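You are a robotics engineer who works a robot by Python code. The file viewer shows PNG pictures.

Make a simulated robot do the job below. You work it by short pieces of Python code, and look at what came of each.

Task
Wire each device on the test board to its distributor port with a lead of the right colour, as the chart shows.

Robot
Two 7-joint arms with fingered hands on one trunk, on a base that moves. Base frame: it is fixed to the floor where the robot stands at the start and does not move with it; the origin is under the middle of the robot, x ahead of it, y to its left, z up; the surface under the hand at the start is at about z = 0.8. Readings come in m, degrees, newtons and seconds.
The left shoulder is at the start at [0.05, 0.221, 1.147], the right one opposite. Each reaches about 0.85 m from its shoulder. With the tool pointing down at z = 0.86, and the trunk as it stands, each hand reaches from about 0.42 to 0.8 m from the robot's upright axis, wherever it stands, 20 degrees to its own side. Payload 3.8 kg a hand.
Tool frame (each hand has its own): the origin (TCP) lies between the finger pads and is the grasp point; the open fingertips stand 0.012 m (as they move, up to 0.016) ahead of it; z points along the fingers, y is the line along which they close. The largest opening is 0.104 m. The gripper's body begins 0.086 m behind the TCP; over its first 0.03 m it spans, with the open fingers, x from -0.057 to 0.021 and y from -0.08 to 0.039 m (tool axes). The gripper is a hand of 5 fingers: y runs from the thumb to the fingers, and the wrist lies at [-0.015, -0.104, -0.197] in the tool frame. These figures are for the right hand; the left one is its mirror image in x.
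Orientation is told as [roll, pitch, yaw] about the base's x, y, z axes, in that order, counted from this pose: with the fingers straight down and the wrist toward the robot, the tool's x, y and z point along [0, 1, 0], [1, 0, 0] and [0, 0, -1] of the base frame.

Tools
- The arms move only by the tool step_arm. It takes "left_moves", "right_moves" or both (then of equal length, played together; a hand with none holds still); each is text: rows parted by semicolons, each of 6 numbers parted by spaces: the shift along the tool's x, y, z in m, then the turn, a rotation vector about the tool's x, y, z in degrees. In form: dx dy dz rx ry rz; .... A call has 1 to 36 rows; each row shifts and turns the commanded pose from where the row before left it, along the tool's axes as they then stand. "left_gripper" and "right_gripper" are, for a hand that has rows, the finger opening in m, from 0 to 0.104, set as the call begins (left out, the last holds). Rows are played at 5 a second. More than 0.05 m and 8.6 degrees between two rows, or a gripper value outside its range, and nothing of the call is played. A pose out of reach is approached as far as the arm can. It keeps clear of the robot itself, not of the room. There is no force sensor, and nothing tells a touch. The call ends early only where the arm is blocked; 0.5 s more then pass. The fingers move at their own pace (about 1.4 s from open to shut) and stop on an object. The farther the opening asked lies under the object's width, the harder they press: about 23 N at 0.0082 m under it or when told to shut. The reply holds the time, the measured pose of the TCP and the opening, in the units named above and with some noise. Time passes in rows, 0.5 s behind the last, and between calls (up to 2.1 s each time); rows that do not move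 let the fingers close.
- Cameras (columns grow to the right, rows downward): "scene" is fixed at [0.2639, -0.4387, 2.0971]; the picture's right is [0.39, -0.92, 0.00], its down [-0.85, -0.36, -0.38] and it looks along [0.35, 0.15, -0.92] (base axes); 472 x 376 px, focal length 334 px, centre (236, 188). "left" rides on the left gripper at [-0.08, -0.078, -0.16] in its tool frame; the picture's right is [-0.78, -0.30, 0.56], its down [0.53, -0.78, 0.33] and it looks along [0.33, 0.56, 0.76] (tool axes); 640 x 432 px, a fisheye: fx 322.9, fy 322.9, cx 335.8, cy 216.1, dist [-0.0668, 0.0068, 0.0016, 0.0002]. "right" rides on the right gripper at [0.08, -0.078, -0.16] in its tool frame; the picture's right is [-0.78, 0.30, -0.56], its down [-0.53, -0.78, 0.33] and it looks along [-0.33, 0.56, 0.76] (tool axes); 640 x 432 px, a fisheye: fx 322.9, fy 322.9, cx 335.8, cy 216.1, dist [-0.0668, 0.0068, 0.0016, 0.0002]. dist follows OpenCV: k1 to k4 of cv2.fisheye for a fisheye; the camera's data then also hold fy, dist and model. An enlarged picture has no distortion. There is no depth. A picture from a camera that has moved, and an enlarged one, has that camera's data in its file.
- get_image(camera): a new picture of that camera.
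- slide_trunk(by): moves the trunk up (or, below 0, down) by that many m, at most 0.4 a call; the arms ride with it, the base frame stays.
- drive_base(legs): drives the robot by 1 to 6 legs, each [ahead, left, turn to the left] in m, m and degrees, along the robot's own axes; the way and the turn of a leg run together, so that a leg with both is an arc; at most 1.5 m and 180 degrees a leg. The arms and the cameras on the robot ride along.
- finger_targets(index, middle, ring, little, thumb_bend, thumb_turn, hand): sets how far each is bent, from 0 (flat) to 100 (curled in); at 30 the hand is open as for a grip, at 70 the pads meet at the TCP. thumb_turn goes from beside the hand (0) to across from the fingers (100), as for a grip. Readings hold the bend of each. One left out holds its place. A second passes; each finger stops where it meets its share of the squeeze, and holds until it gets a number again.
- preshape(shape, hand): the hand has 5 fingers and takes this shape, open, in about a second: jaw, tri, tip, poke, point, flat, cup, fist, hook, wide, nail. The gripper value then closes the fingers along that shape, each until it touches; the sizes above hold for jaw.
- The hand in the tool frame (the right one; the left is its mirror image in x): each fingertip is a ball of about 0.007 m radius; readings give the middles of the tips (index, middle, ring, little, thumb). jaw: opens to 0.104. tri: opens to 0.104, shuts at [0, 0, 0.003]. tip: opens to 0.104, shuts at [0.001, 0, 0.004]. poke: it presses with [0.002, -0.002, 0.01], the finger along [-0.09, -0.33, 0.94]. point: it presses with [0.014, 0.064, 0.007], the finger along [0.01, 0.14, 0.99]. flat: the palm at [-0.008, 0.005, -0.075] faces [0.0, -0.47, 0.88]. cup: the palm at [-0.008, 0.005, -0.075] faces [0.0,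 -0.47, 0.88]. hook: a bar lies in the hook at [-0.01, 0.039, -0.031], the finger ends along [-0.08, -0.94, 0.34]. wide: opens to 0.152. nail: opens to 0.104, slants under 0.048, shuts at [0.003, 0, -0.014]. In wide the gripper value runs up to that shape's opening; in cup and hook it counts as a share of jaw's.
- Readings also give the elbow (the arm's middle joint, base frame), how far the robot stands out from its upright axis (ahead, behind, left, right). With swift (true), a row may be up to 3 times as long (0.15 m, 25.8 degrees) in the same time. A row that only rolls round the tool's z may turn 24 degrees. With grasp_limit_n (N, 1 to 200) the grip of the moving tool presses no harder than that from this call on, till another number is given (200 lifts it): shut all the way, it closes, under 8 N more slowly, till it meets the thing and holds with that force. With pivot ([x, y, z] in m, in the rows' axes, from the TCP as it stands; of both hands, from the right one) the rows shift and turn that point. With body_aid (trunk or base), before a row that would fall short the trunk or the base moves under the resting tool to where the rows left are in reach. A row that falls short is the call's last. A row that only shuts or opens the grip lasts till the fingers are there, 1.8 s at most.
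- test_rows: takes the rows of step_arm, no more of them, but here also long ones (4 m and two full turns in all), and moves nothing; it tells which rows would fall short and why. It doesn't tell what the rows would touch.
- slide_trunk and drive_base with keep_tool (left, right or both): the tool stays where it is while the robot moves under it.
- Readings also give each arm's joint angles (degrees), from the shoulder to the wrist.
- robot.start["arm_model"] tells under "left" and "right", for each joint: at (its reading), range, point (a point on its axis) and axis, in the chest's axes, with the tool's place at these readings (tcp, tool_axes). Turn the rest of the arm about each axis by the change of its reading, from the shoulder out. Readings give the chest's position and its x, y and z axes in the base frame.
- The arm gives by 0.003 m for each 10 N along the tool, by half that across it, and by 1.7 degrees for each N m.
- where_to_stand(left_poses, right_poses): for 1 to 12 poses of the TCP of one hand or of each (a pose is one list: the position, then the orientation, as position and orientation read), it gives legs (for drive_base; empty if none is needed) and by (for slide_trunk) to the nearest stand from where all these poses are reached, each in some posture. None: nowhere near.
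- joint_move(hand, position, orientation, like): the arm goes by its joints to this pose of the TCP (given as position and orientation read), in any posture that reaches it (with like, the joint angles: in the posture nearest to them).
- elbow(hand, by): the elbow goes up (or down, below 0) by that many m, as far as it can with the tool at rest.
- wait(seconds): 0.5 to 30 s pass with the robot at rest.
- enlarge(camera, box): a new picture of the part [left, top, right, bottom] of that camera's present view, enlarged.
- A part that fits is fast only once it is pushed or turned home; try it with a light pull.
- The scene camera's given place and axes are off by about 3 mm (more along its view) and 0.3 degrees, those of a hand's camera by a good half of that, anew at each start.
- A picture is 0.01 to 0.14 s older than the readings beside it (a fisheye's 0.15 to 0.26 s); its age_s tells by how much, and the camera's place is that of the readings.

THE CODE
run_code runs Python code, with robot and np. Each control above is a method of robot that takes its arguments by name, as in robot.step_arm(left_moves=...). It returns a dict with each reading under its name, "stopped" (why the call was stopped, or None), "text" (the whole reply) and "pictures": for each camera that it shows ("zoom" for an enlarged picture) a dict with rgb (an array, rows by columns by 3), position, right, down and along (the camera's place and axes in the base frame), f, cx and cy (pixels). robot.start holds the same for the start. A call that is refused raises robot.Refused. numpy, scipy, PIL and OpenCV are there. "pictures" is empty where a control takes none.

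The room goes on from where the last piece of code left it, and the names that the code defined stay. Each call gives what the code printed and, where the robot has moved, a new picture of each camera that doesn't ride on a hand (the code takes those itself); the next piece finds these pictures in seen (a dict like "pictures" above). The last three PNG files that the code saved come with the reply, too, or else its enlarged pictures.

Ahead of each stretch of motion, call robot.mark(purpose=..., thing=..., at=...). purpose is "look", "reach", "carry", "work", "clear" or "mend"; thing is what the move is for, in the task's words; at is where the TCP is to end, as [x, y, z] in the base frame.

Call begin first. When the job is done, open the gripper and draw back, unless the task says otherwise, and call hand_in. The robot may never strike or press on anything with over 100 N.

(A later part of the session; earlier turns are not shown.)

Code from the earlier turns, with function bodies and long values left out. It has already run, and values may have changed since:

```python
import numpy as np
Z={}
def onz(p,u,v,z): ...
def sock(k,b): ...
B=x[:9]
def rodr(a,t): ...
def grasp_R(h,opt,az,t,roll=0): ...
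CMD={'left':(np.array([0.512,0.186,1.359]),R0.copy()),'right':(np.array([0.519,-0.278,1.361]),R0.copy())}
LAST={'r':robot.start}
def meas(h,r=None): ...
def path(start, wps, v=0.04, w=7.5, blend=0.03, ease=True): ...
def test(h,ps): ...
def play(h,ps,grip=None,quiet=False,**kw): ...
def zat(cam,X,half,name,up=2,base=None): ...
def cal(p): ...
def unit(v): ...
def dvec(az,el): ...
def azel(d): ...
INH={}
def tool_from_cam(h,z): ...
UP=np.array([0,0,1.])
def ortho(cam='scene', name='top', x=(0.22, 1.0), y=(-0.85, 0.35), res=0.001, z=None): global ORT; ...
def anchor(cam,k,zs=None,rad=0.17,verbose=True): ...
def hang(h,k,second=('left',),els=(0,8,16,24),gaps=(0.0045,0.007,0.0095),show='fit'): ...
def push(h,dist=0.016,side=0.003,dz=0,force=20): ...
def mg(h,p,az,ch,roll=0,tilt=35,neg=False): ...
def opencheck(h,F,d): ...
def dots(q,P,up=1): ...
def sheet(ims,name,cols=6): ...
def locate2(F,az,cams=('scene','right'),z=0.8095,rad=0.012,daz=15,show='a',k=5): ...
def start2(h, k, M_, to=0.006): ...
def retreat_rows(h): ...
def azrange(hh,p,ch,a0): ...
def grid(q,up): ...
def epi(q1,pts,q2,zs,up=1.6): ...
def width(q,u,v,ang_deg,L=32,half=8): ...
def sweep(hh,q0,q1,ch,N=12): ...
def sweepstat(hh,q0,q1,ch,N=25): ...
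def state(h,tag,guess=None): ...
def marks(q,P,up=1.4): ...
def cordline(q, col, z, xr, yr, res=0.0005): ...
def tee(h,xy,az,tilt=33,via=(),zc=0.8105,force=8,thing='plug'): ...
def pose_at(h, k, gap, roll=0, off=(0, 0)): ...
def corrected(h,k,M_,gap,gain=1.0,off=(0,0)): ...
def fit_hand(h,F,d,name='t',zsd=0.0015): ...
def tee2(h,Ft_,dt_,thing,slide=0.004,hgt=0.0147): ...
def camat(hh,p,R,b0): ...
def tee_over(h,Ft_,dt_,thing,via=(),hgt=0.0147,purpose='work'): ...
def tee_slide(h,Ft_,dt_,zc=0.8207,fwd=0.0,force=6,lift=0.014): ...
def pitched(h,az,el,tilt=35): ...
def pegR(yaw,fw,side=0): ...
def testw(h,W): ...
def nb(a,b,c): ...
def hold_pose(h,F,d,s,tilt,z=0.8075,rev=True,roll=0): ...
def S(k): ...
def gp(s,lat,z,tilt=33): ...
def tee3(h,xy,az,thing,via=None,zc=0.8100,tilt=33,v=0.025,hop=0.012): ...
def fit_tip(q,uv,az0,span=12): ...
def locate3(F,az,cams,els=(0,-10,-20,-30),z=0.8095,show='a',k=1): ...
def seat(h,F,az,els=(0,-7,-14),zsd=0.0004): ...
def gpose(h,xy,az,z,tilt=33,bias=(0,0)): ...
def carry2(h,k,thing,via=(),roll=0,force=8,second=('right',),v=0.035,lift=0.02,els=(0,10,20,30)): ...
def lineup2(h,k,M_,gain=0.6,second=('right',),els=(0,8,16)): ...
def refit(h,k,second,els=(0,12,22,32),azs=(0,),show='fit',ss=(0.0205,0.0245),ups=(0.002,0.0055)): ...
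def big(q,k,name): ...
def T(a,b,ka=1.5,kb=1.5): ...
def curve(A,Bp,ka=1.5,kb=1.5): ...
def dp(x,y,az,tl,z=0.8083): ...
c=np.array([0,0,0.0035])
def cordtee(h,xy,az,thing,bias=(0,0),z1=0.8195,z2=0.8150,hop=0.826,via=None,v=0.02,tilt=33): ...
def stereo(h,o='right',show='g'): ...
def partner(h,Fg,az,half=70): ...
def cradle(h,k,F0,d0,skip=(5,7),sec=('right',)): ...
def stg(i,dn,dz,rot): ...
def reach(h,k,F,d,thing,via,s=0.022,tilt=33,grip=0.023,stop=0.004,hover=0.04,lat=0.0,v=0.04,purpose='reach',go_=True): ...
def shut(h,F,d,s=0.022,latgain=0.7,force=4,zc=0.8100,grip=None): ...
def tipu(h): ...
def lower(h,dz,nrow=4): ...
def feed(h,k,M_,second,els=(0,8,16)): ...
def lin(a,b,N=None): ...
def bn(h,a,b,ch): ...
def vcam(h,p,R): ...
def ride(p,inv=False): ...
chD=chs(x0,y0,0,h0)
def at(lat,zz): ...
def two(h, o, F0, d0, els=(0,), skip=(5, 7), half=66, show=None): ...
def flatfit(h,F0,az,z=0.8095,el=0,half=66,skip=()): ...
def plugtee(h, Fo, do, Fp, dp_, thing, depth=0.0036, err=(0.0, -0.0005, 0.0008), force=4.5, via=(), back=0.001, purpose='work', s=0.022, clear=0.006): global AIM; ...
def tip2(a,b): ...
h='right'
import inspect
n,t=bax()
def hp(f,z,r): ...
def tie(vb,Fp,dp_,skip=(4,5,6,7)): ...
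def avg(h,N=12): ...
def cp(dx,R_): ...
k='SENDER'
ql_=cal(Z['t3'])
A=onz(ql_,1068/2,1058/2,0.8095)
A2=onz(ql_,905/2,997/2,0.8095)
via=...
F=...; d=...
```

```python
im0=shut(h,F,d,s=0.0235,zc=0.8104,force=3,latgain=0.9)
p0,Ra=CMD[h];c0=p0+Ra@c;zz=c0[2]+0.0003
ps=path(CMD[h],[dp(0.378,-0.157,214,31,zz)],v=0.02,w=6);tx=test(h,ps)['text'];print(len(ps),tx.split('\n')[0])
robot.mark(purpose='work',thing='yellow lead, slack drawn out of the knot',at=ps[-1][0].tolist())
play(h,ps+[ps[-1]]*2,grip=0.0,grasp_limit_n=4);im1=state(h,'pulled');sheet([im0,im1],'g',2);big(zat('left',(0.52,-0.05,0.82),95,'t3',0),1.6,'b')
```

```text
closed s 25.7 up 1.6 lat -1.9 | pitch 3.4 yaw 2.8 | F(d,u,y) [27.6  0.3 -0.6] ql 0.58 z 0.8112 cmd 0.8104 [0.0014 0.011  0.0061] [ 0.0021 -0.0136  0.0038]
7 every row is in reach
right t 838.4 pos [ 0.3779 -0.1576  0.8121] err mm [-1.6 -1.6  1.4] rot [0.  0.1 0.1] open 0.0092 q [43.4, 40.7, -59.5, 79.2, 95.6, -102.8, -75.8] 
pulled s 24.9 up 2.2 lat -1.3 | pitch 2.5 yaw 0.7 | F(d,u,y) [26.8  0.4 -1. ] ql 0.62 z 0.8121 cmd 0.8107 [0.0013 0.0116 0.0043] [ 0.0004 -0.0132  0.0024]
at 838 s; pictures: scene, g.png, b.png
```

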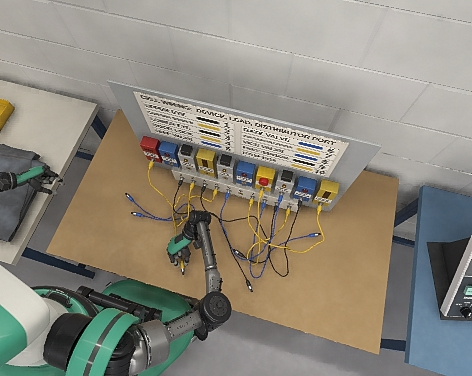

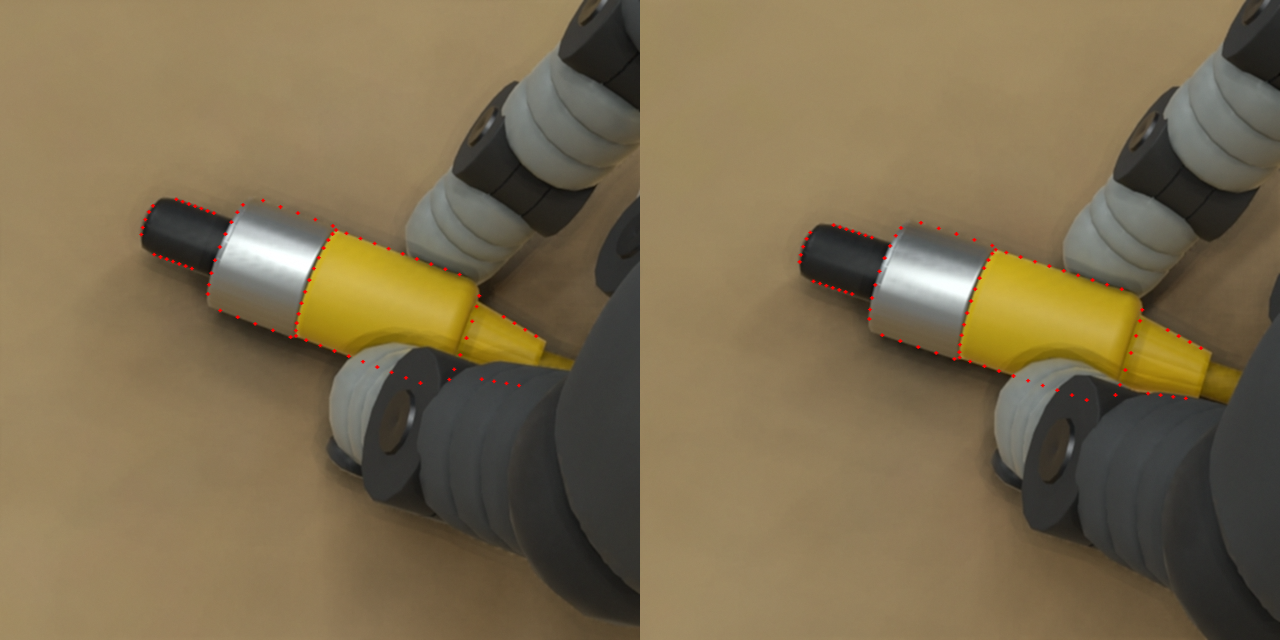

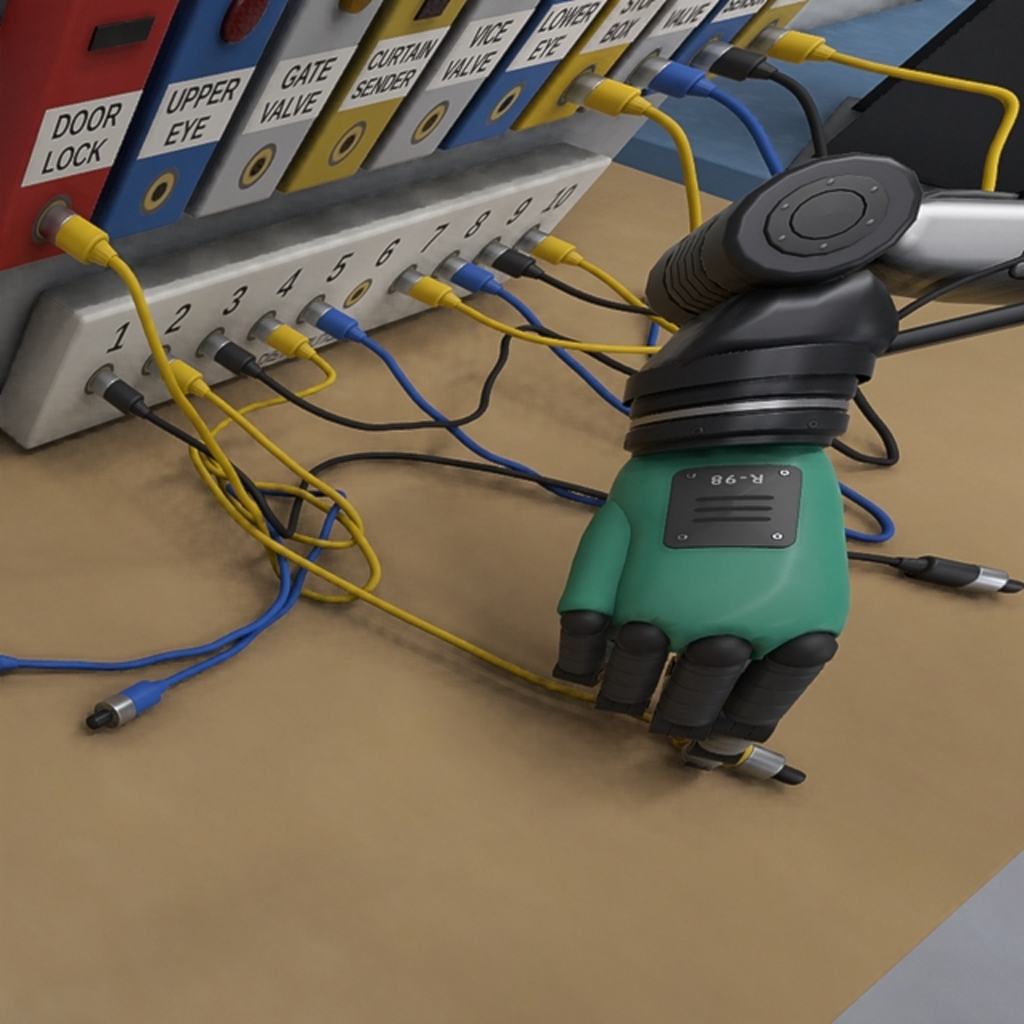

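```python
W=[dp(0.350,-0.178,210,31,zz),dp(0.345,-0.12,182,31,zz),dp(0.36,-0.03,140,31,zz),dp(0.392,0.05,105,31,zz),dp(0.425,0.098,86,31,zz)]
ps=path(CMD[h],W,v=0.028,w=7,blend=0.008);tx=test(h,ps)['text'];print(len(ps),tx.split('\n')[0])
if tx.startswith('every'):
    robot.mark(purpose='carry',thing='free plug of the yellow lead, to a rest on the blue plug',at=ps[-1][0].tolist())
    play(h,ps+[ps[-1]]*2,grip=0.0,grasp_limit_n=4);im1=state(h,'dragged');sheet([im1],'g');big(zat('right',(0.46,0.11,0.81),140,'t4',0),1.5,'a');ortho('scene','top',x=(0.3,0.72),y=(-0.3,0.3),res=0.0006)
```

```text
20 every row is in reach
right t 843.3 pos [0.4238 0.0944 0.8116] err mm [-1.1 -1.8  0.9] rot [ 0.1  0.2 -0.1] open 0.0095 q [1.5, 17.7, -42.8, 113.6, -7.1, -56.4, 70.9] 
dragged s 25.3 up 2.2 lat -2.2 | pitch 2.8 yaw 0.7 | F(d,u,y) [27.2  0.6 -1.8] ql 0.55 z 0.8116 cmd 0.8107 [0.0011 0.0108 0.004 ] [ 0.0019 -0.0141  0.0027]
at 843 s; pictures: scene, g.png, a.png, top.png
```

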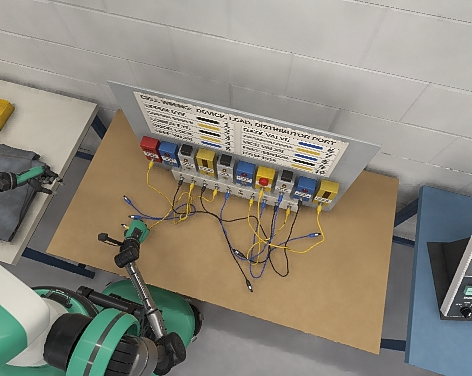

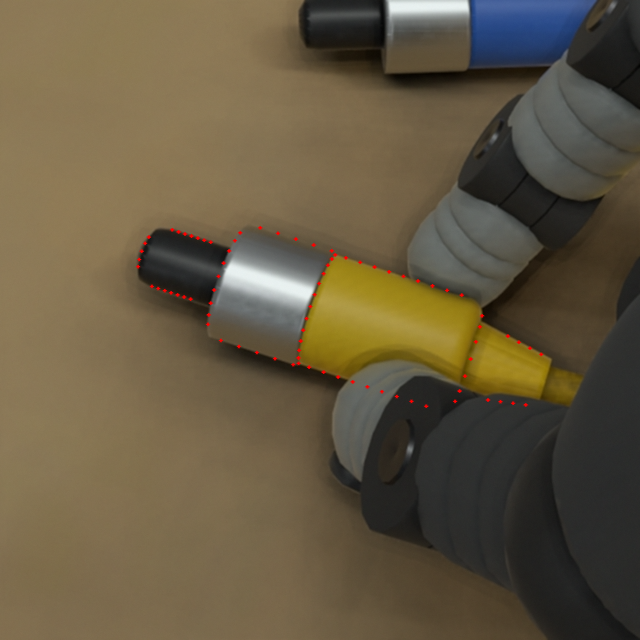

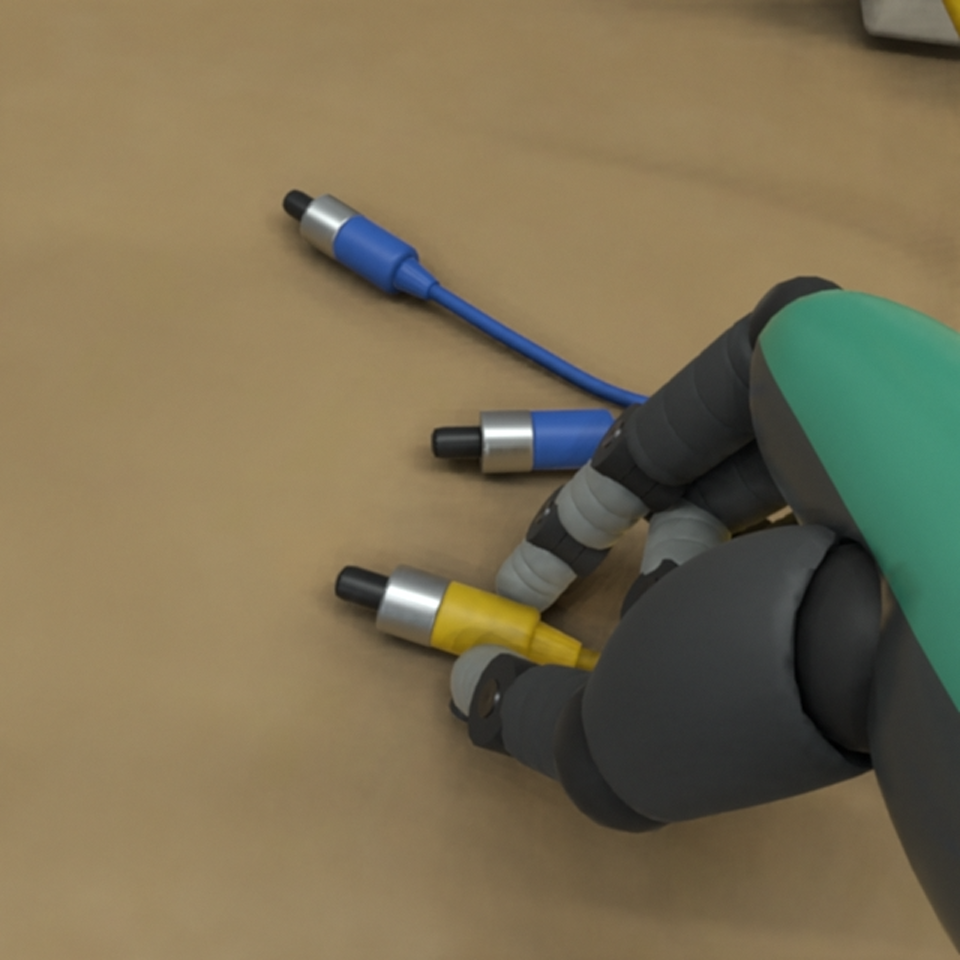

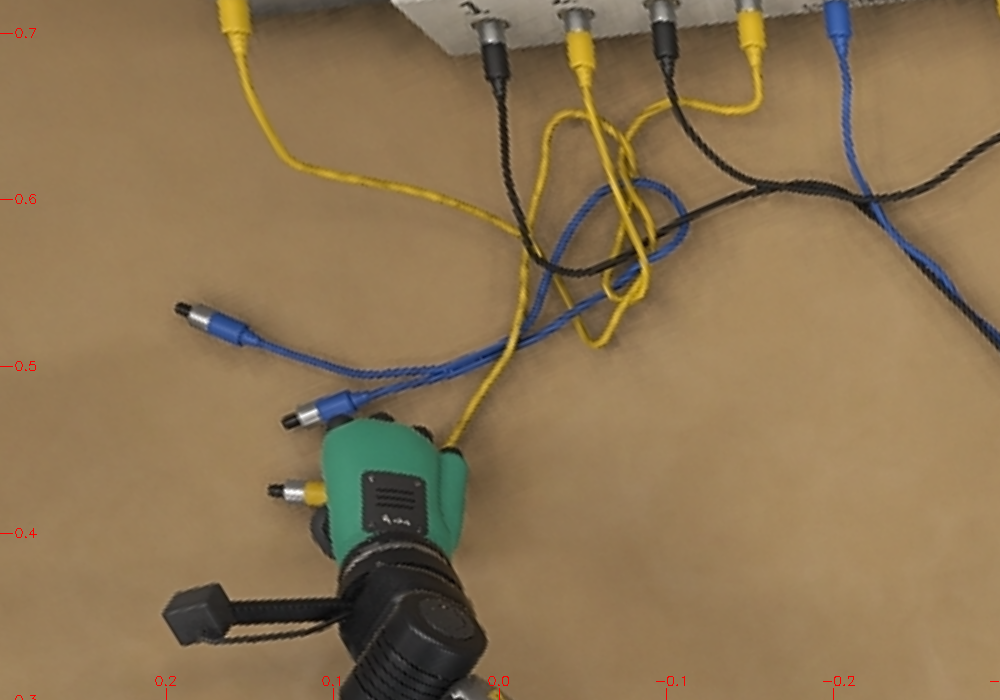

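```python
Fp0,dp0,im2=flatfit(h,np.array([0.468,0.118,0.8095]),108,skip=(5,7))
def hop(h,Fp0,dp0,rot,thing,sp=0.022,e=(0.0012,-0.0015),zland=0.8232,zend=0.8218,tag='h0'):
    p0,Ra=CMD[h];pm=meas(h)[0];pc,Rc=tool_from_cam(h,Z[tag]);mid=np.array([0.0005,-0.0005,0.0033]);Rz=rodr([0,0,1],np.radians(rot));Gt=Fp0-sp*dp0
    off=0.5*((pc-pm)+Rz@(pc-pm));tm=Gt-Rz@Rc@mid-off;tc=tm-np.r_[e,0];L=np.linalg.norm((tc-p0)[:2]);print('hop',L,off)
    def hp(f,z,r):return np.r_[(p0+f*(tc-p0))[:2],z],rodr([0,0,1],np.radians(r*rot))@Ra
    ps=[hp(0.12,0.8236,0.15),hp(0.55,0.8316,0.47),hp(0.92,0.8316,0.79),hp(1,0.8305,1),hp(1,0.8262,1),hp(1,zland,1)]
    tx=test(h,ps)['text']
    if not tx.startswith('every'):print(tx);return
    robot.mark(purpose='work',thing=thing+', rested on another plug to grip it deeper',at=ps[-1][0].tolist())
    r=play(h,ps,grip=0.0,grasp_limit_n=3.0);print('off',(meas(h)[0]-tm)[:2]);f=np.array(r[h+'_fingertips'])
    if f[0,1]-f[4,1]<0.02:print('LOST');return
    if zend:
        play(h,[hp(1,zend,1)]*4,grip=0.0,grasp_limit_n=1.0)
    im=state(h,'rest');print('tips u %.1f'%(tipu(h)*1e3),tool_from_cam(h,Z['h0'])[0]);return im
sheet([im2],'a')
if abs(azel(dp0)[0]-108)<6 and np.linalg.norm(Fp0[:2]-[0.468,0.118])<0.008:
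    im=hop(h,Fp0,dp0,0,'free plug of the yellow lead',sp=0.023,zend=0.8220)
    if im is not None:sheet([im],'g')
    big(zat('left',Fp0-0.02*dp0+0.01*UP,24,'t3',0),1.5,'b')
```

```text
fit [0.4683 0.1162 0.8095] [107.4   0. ] ql 0.48
hop 0.050247257869165673 [-0.0006  0.0023  0.0009]
right t 844.8 pos [0.4743 0.0896 0.8251] err mm [-0.6 -1.7  1.9] rot [0.2 0.1 0.1] open 0.0081 q [8.6, 16.5, -39.8, 108.8, 0.6, -57.3, 66.5] 
off [-0.0018 -0.0002]
right t 846.1 pos [0.4765 0.0915 0.8257] err mm [1.6 0.2 3.7] rot [0.2 0.1 0.1] open 0.0105 q [9.2, 16.9, -40.4, 108.3, 0.7, -57.0, 67.2] 
rest s 25.2 up 3.9 lat -2.2 | pitch 6.4 yaw 1.4 | F(d,u,y) [26.6  3.8 -1.6] ql 0.60 z 0.8257 cmd 0.8220 [0.0013 0.0117 0.004 ] [ 0.0016 -0.0145  0.0031]
tips u 0.8 [0.4745 0.0916 0.8243]
at 847 s; pictures: scene, a.png, g.png, b.png
```

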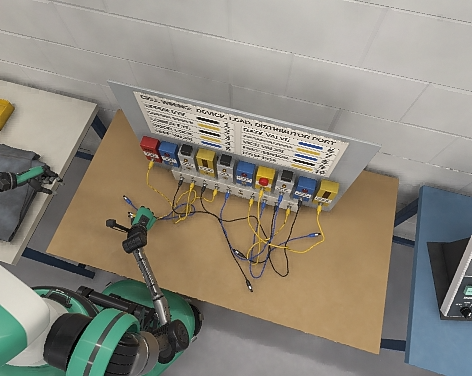

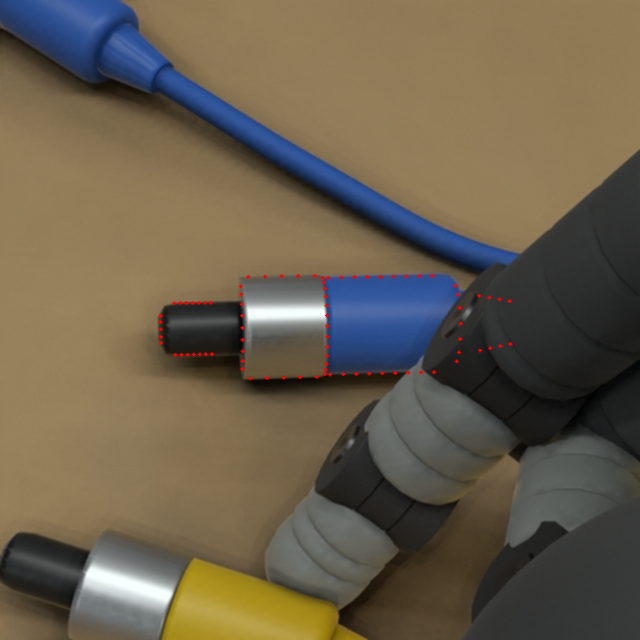

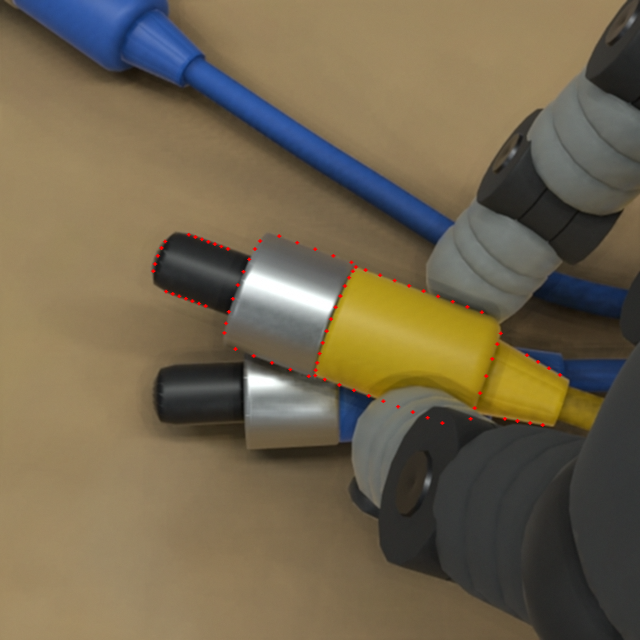

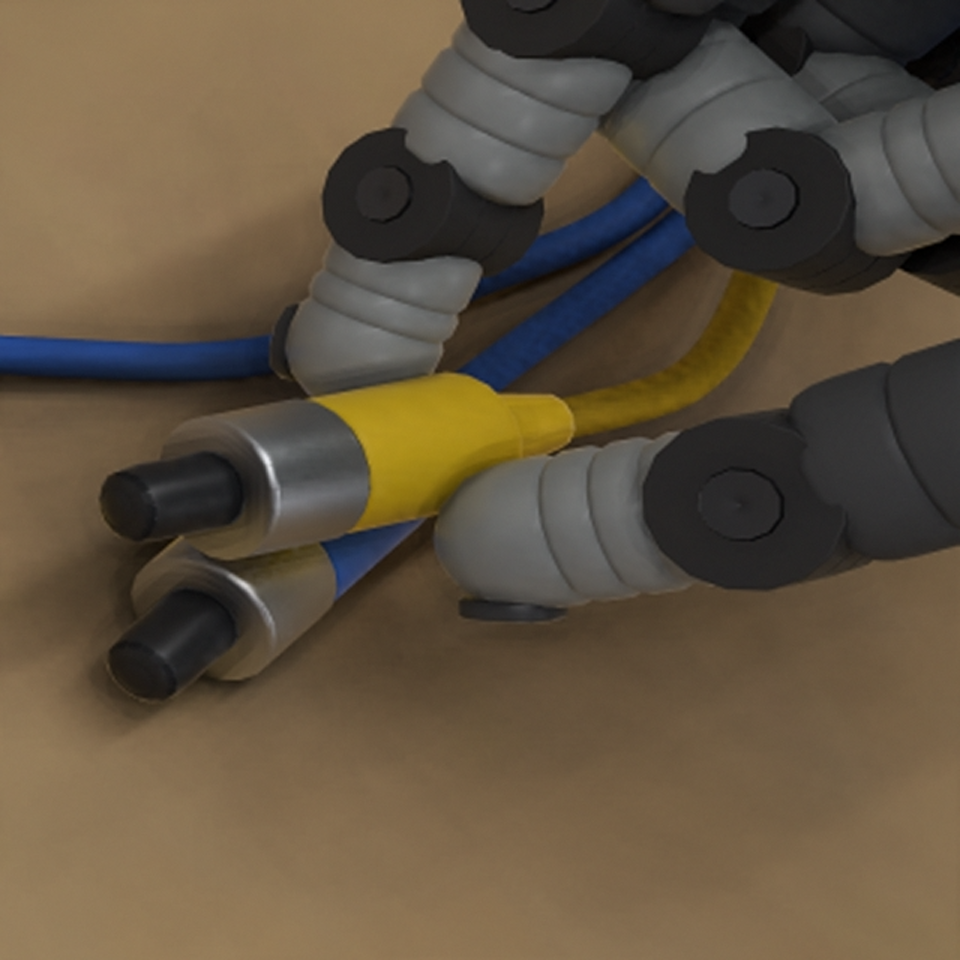

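```python
lower(h,0.0013,nrow=5);print(tool_from_cam(h,Z['h0'])[0],LAST['r']['right_opening']);big(zat('left',Fp0-0.02*dp0+0.01*UP,24,'t3',0),1.5,'b')
```

```text
slid s 25.7 up 4.7 lat -1.8 | pitch 10.1 yaw 0.6 | F(d,u,y) [26.5  6.3 -1.5] ql 0.60 z 0.8229 cmd 0.8207 [0.0013 0.0117 0.004 ] [ 0.0016 -0.0145  0.0031]
tips u 0.8
[0.4744 0.0919 0.8234] 0.0101
at 848 s; pictures: scene, g.png, b.png
```

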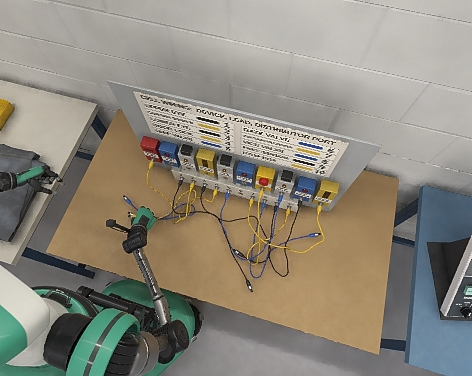

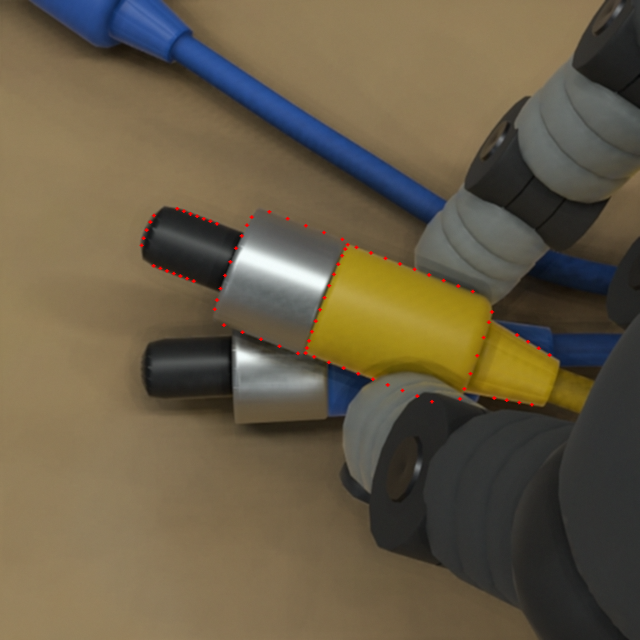

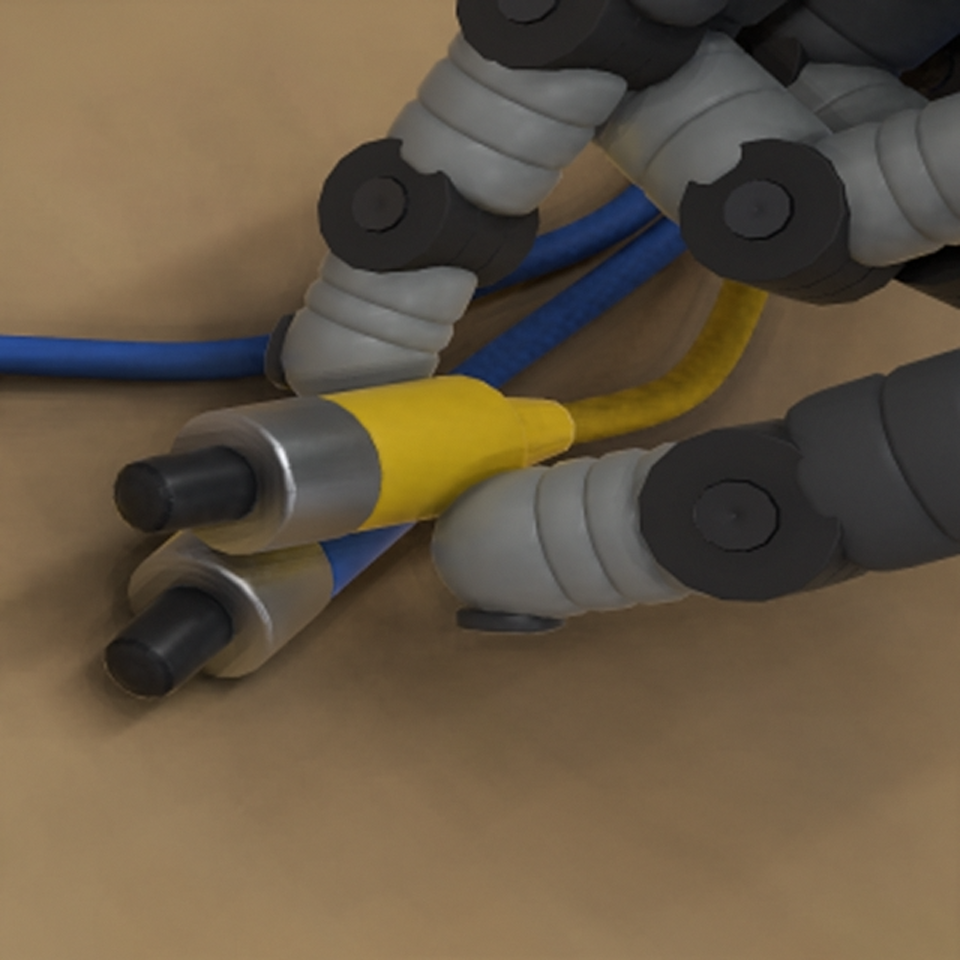

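```python
p0,Ra=CMD[h];p2=p0+np.array([0.0008,0,-0.0011]);play(h,[(p2,Ra)]*5,grip=0.0,grasp_limit_n=1.0,quiet=True);im=state(h,'slid');print('tips u %.1f'%(tipu(h)*1e3));sheet([im],'g')
print(tool_from_cam(h,Z['h0'])[0],LAST['r']['right_opening']);big(zat('left',Fp0-0.02*dp0+0.01*UP,24,'t3',0),1.5,'b')
```

```text
slid s 25.7 up 5.4 lat -1.8 | pitch 10.2 yaw 0.5 | F(d,u,y) [26.3  7.1 -1.6] ql 0.63 z 0.8219 cmd 0.8196 [0.0013 0.0117 0.004 ] [ 0.0016 -0.0145  0.0031]
tips u 0.8
[0.4747 0.0916 0.822 ] 0.0101
at 849 s; pictures: scene, g.png, b.png
```

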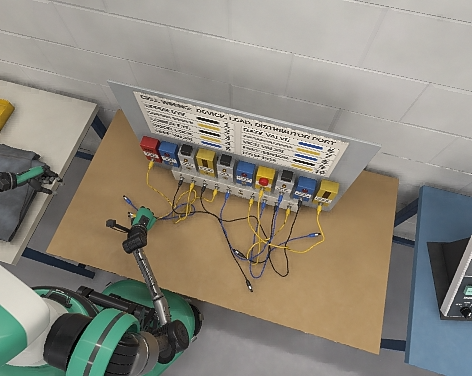

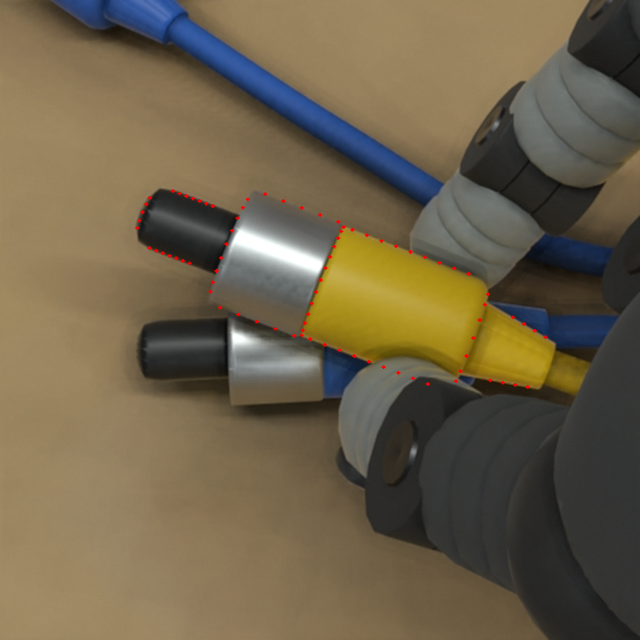

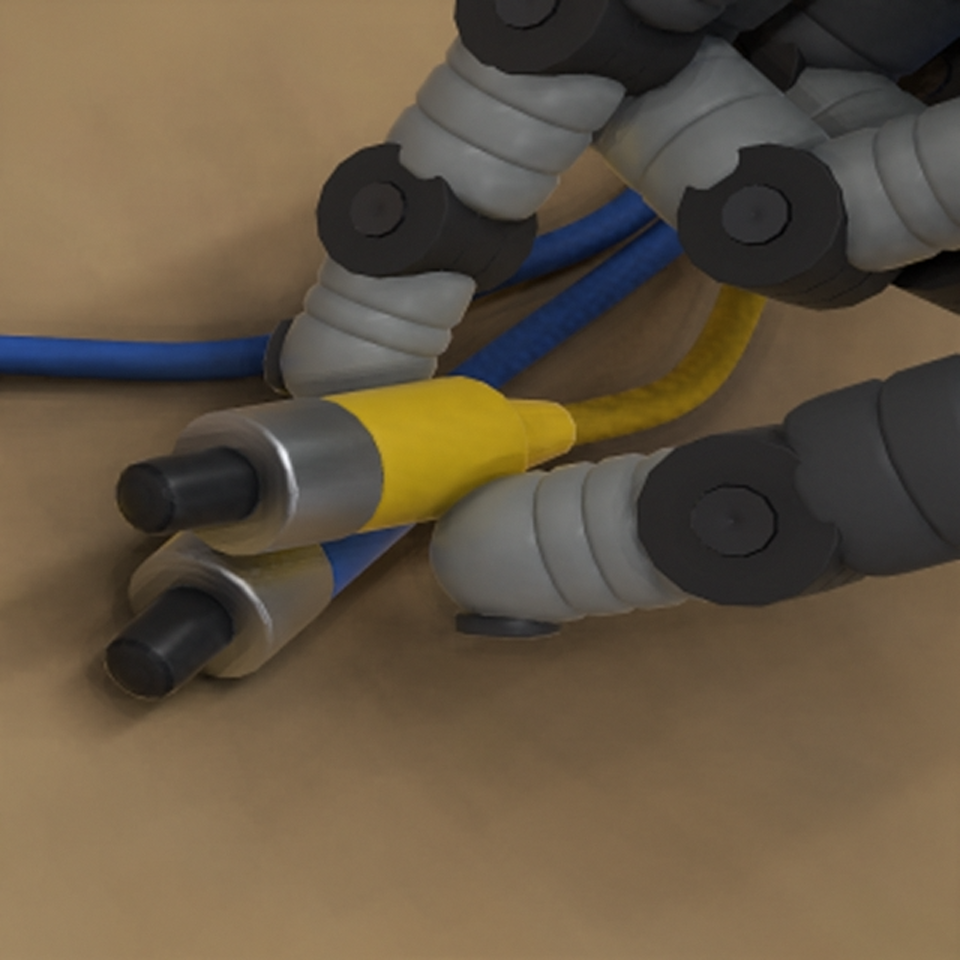

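```python
INH[h]=(INH[h][0]-0.0015*np.array([np.sin(np.radians(35)),0,-np.cos(np.radians(35))]),INH[h][1])
via=[(np.array([0.488,0.04,0.88]),grasp_R(h,'B',72,31,0)),(np.array([0.53,-0.05,0.935]),grasp_R(h,'B',44,31,0)),(np.array([0.585,-0.115,0.962]),grasp_R(h,'B',17,31,0))]
M_=carry2(h,k,'yellow lead',via=via,roll=0,force=7,lift=0.02,second=('left',),v=0.038)
```

```text
15 every row is in reach
right t 852.7 pos [ 0.6526 -0.1367  0.9634] err mm [-0.9 -1.1  1.5] rot [ 0.3  0.1 -0. ] open 0.0095 q [35.0, 5.4, -22.4, 91.1, -28.4, -102.4, 106.9] 
tips [0.0014 0.0102 0.0041] [ 0.0024 -0.0139  0.0022]
ring [-25.5  -3.7   7.1] tip [-15.2  -4.9  11.4] az/el [-6.6 22.8] ql 0.39 s 25.8 up 5.3 lat -2.6 | pitch 27.7 yaw 6.7 | F(d,u,y) [22.2 14.4  0.4] | tool-cmd [ 2.  -0.1 -0.1]
at 854 s; pictures: scene, fit.png
```

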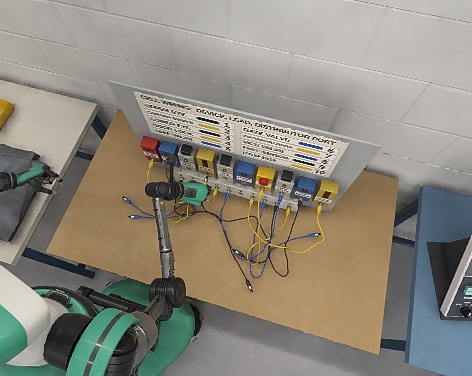

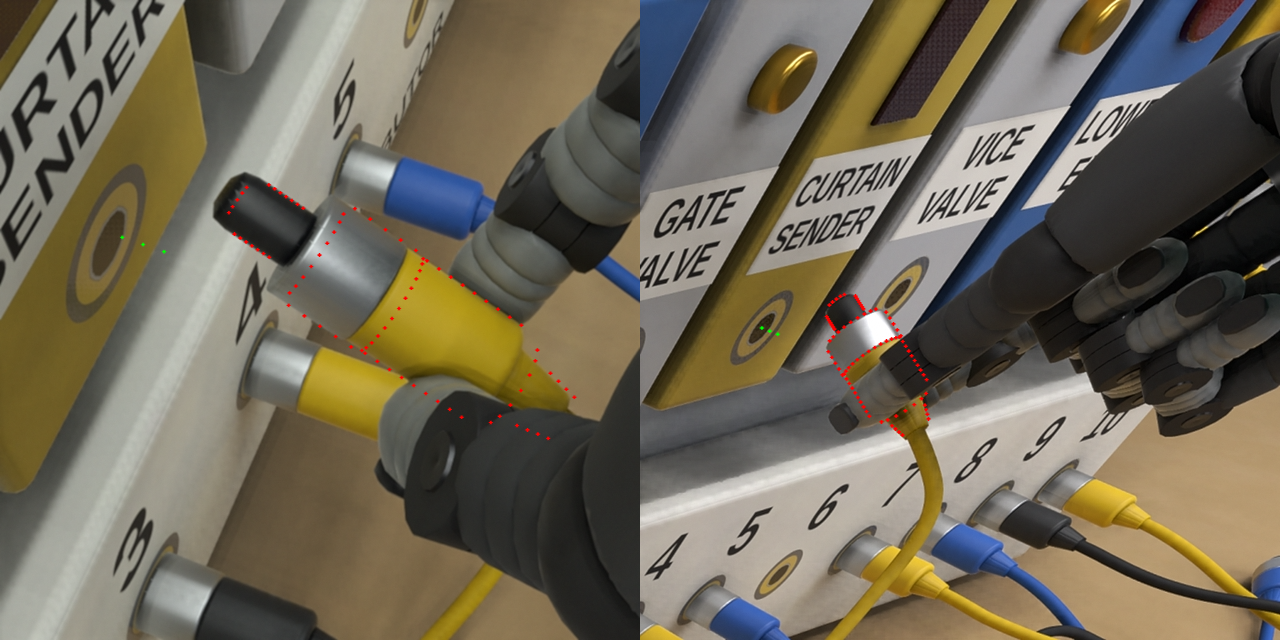

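```python
M_=refit(h,k,('left',),els=(20,28),azs=(0,-7),ss=(0.0255,),ups=(0.003,0.0055));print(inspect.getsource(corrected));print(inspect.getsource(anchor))
```

```text
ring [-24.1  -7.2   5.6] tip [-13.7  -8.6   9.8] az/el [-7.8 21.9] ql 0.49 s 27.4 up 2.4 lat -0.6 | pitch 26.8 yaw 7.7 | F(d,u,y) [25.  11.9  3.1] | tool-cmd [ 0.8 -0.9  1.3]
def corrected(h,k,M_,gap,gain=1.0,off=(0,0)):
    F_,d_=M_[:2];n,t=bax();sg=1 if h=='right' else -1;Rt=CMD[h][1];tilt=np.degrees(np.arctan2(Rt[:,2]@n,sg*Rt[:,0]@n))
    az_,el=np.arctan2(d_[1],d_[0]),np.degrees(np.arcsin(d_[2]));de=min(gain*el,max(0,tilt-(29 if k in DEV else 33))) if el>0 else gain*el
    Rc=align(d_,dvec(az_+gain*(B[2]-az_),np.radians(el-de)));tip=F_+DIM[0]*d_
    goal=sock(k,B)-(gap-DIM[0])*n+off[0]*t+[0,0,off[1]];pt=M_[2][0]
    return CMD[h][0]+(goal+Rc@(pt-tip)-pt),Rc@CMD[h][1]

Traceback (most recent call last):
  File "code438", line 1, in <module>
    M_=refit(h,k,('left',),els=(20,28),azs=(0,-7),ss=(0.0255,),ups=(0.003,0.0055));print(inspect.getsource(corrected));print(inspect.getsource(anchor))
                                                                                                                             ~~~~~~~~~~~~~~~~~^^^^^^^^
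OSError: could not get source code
at 858 s; pictures: fit.png
```

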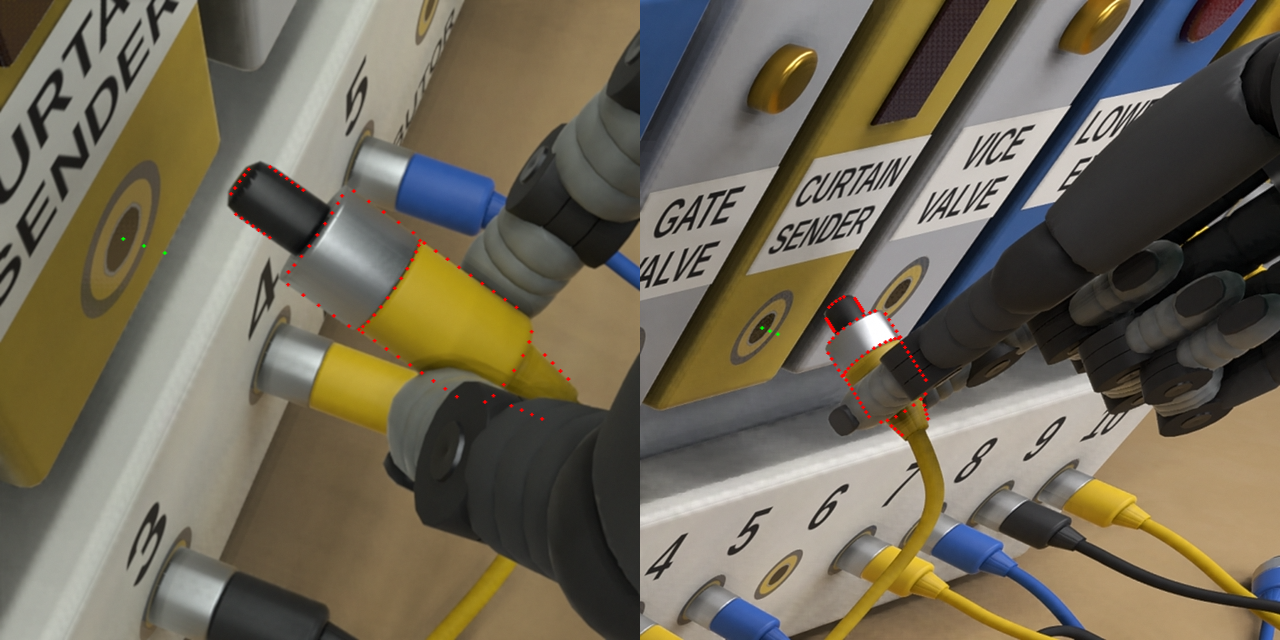

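```python
import functools
_refit=refit
def refit(h,k,second,els=(0,12,22,32),azs=(0,),show='fit',ss=None,ups=(0.002,0.0055)):
    Ft,dt=INH[h];s0=float(np.clip((Ft-c)@dt,0.016,0.027));return _refit(h,k,second,els=els,azs=azs,show=show,ss=ss or (s0,),ups=ups)
M_=feed(h,k,M_,('left',),els=(16,24))
```

```text
ring [-13.    1.   -4.6] tip [-2.4  0.7 -0.6] az/el [-2.1 20.5] ql 0.48 s 27.2 up 2.3 lat -0.8 | pitch 26.3 yaw 6.8 | F(d,u,y) [25.2 11.5  2.4] | tool-cmd [ 1.  -1.1  1. ]
ring [-8.5  0.6 -0.1] az/el [-1.1  1.2] ql 0.56 s 23.9 up 0.4 lat -0.8 | pitch 7.1 yaw 5.8 | F(d,u,y) [25.6  0.5  1.6] | tool-cmd [ 1.  -0.   2.4]
at 860 s; pictures: scene, fit.png
```

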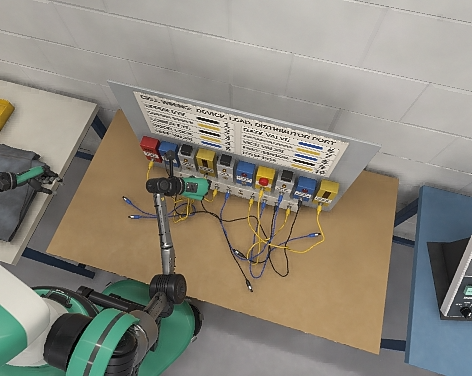

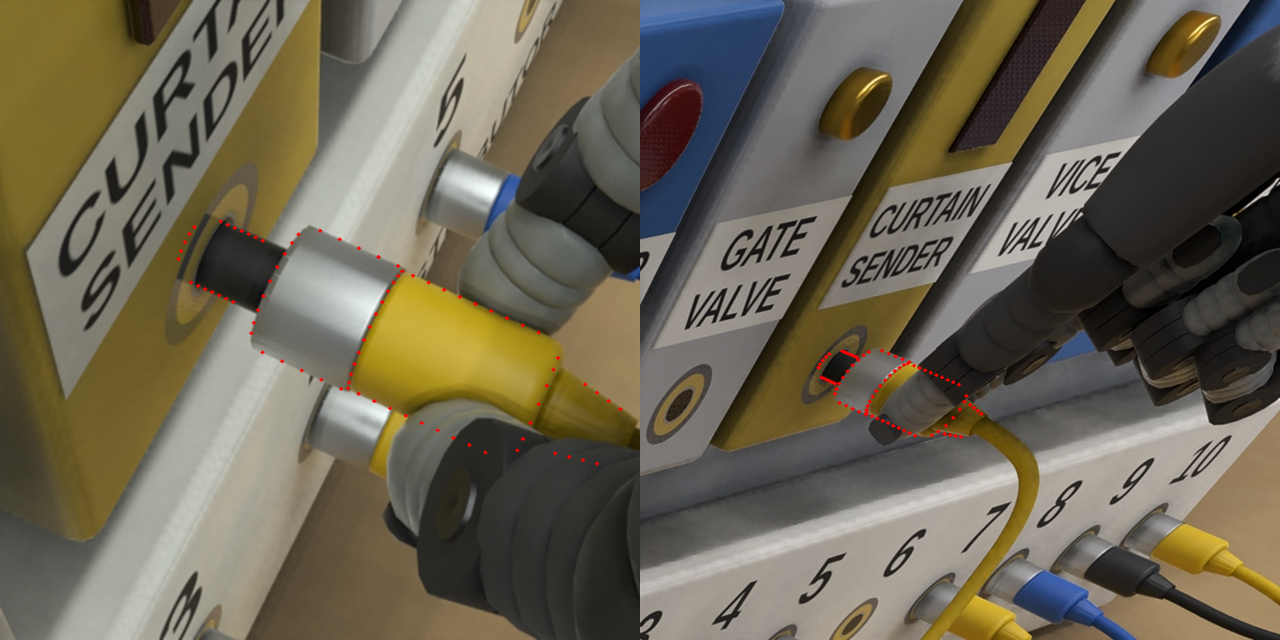

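```python
r=push(h,0.0065,side=0.001,dz=-0.002,force=7);print(np.array(r[h+'_fingertips'])[[0,4]])
M_=hang(h,k,('left',),els=(0,),gaps=(.002,.0045,.007))
```

```text
right t 861.0 pos [ 0.6726 -0.1308  0.967 ] err mm [-2.5 -2.4  1.7] rot [ 0.2  0.1 -0.1] open 0.0089 q [38.5, 4.8, -22.8, 86.3, -27.2, -99.3, 103.6] 
[[ 0.0006  0.0103  0.0046]
 [ 0.0009 -0.0129  0.0033]]
right anchor ['VICE'] [2.1 2.2 0.5] [-0.08 -0.06  0.09] cost 0.1
ring [-6.4  1.1  0. ] az/el [-3.9  0.2] ql 0.55 s 21.9 up 1.9 lat -1.3 | pitch 6.2 yaw 8.5 | F(d,u,y) [23.5  1.4  1.9] | tool-cmd [-1.4  0.1  3.1]
at 861 s; pictures: scene, fit.png
```

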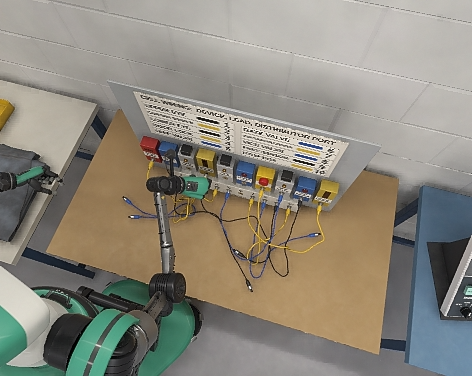

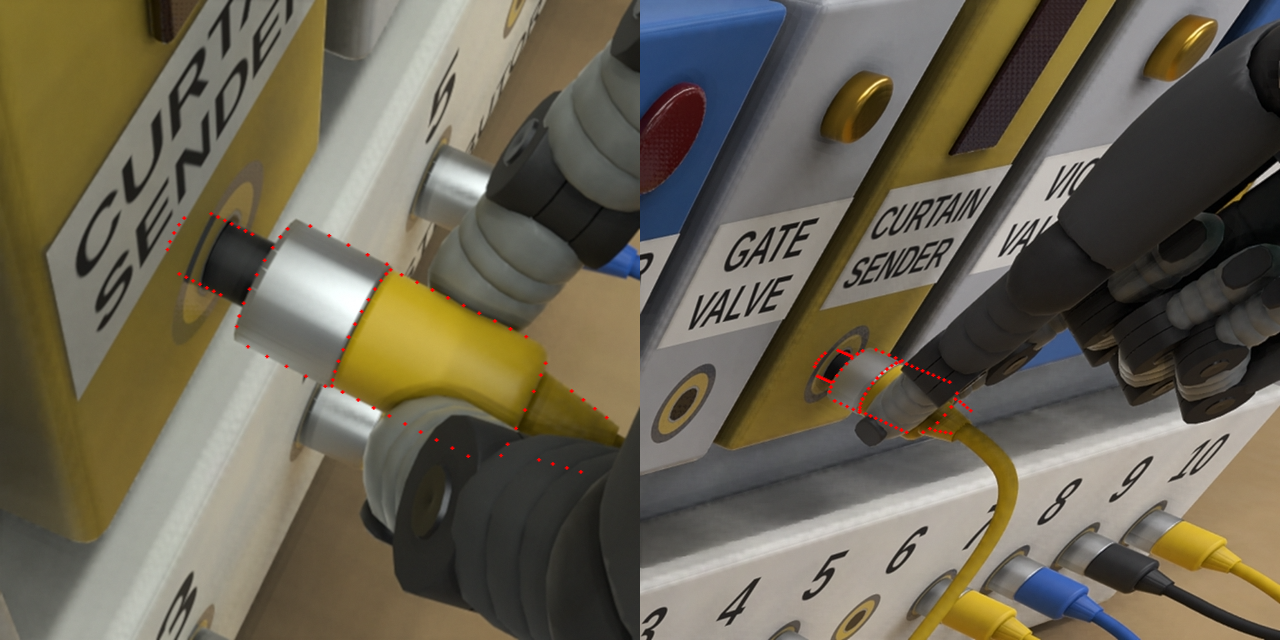

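```python
M_=hang(h,k,('left',),els=(4,8,12),gaps=(.0045,.007))
```

```text
right anchor ['VICE'] [2.1 2.2 0.5] [-0.08 -0.06  0.09] cost 0.1
ring [-6.2  1.  -0.1] az/el [-2.7  2.6] ql 0.51 s 22.2 up 0.8 lat -0.9 | pitch 8.6 yaw 7.4 | F(d,u,y) [23.8  1.2  2. ] | tool-cmd [-1.4  0.1  3.1]
at 861 s; pictures: fit.png
```

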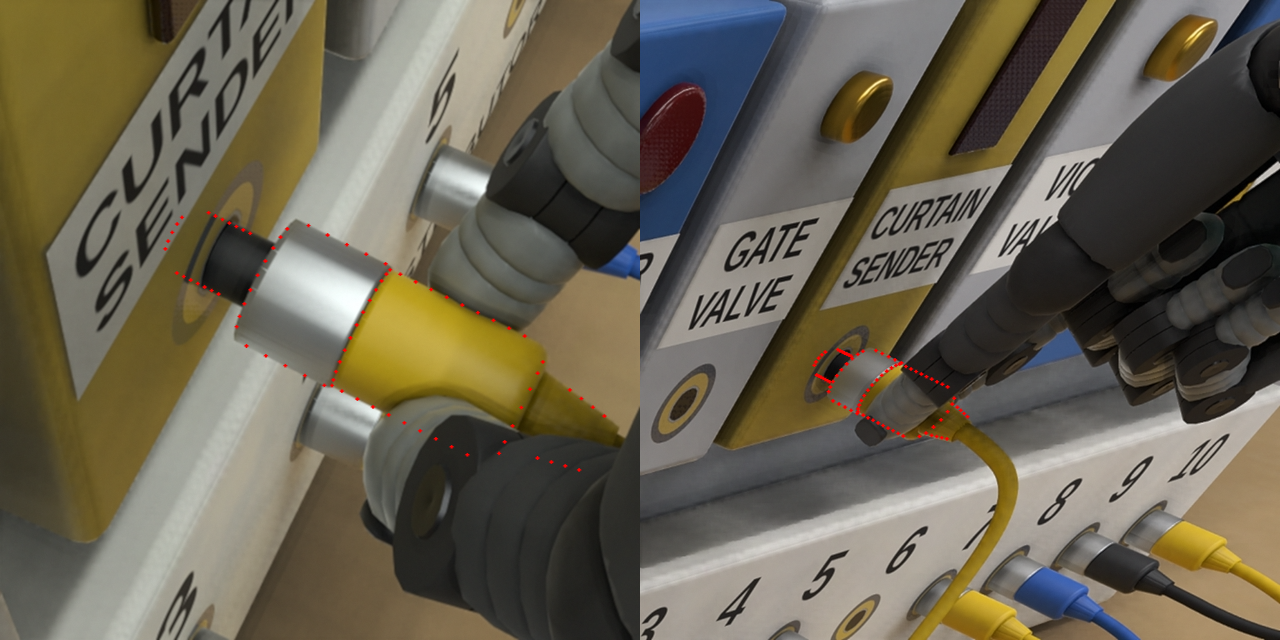

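```python
r=push(h,0.0135,side=0.002,dz=0.0,force=20);print(np.array(r[h+'_fingertips'])[[0,4]])
M_=hang(h,k,('left',),els=(0,4),gaps=(0,.002,.0045))
```

```text
right t 862.1 pos [ 0.6818 -0.1286  0.9686] err mm [-6.4 -3.8  3.3] rot [ 0.3  0.  -0.3] open 0.0079 q [40.6, 4.0, -22.6, 82.7, -27.2, -98.2, 103.8] 
[[ 0.0006  0.0103  0.0046]
 [-0.0013 -0.0098  0.0019]]
right anchor ['VICE'] [2.  1.7 0.8] [-0.13 -0.06  0.08] cost 0.1
ring [-0.3  0.2 -0.1] az/el [-1.6  0.9] ql 0.33 s 18.3 up 0.7 lat -0.1 | pitch 6.9 yaw 6.1 | F(d,u,y) [20.   0.   1.9] | tool-cmd [-5.2 -2.5  3.9]
at 862 s; pictures: scene, fit.png
```

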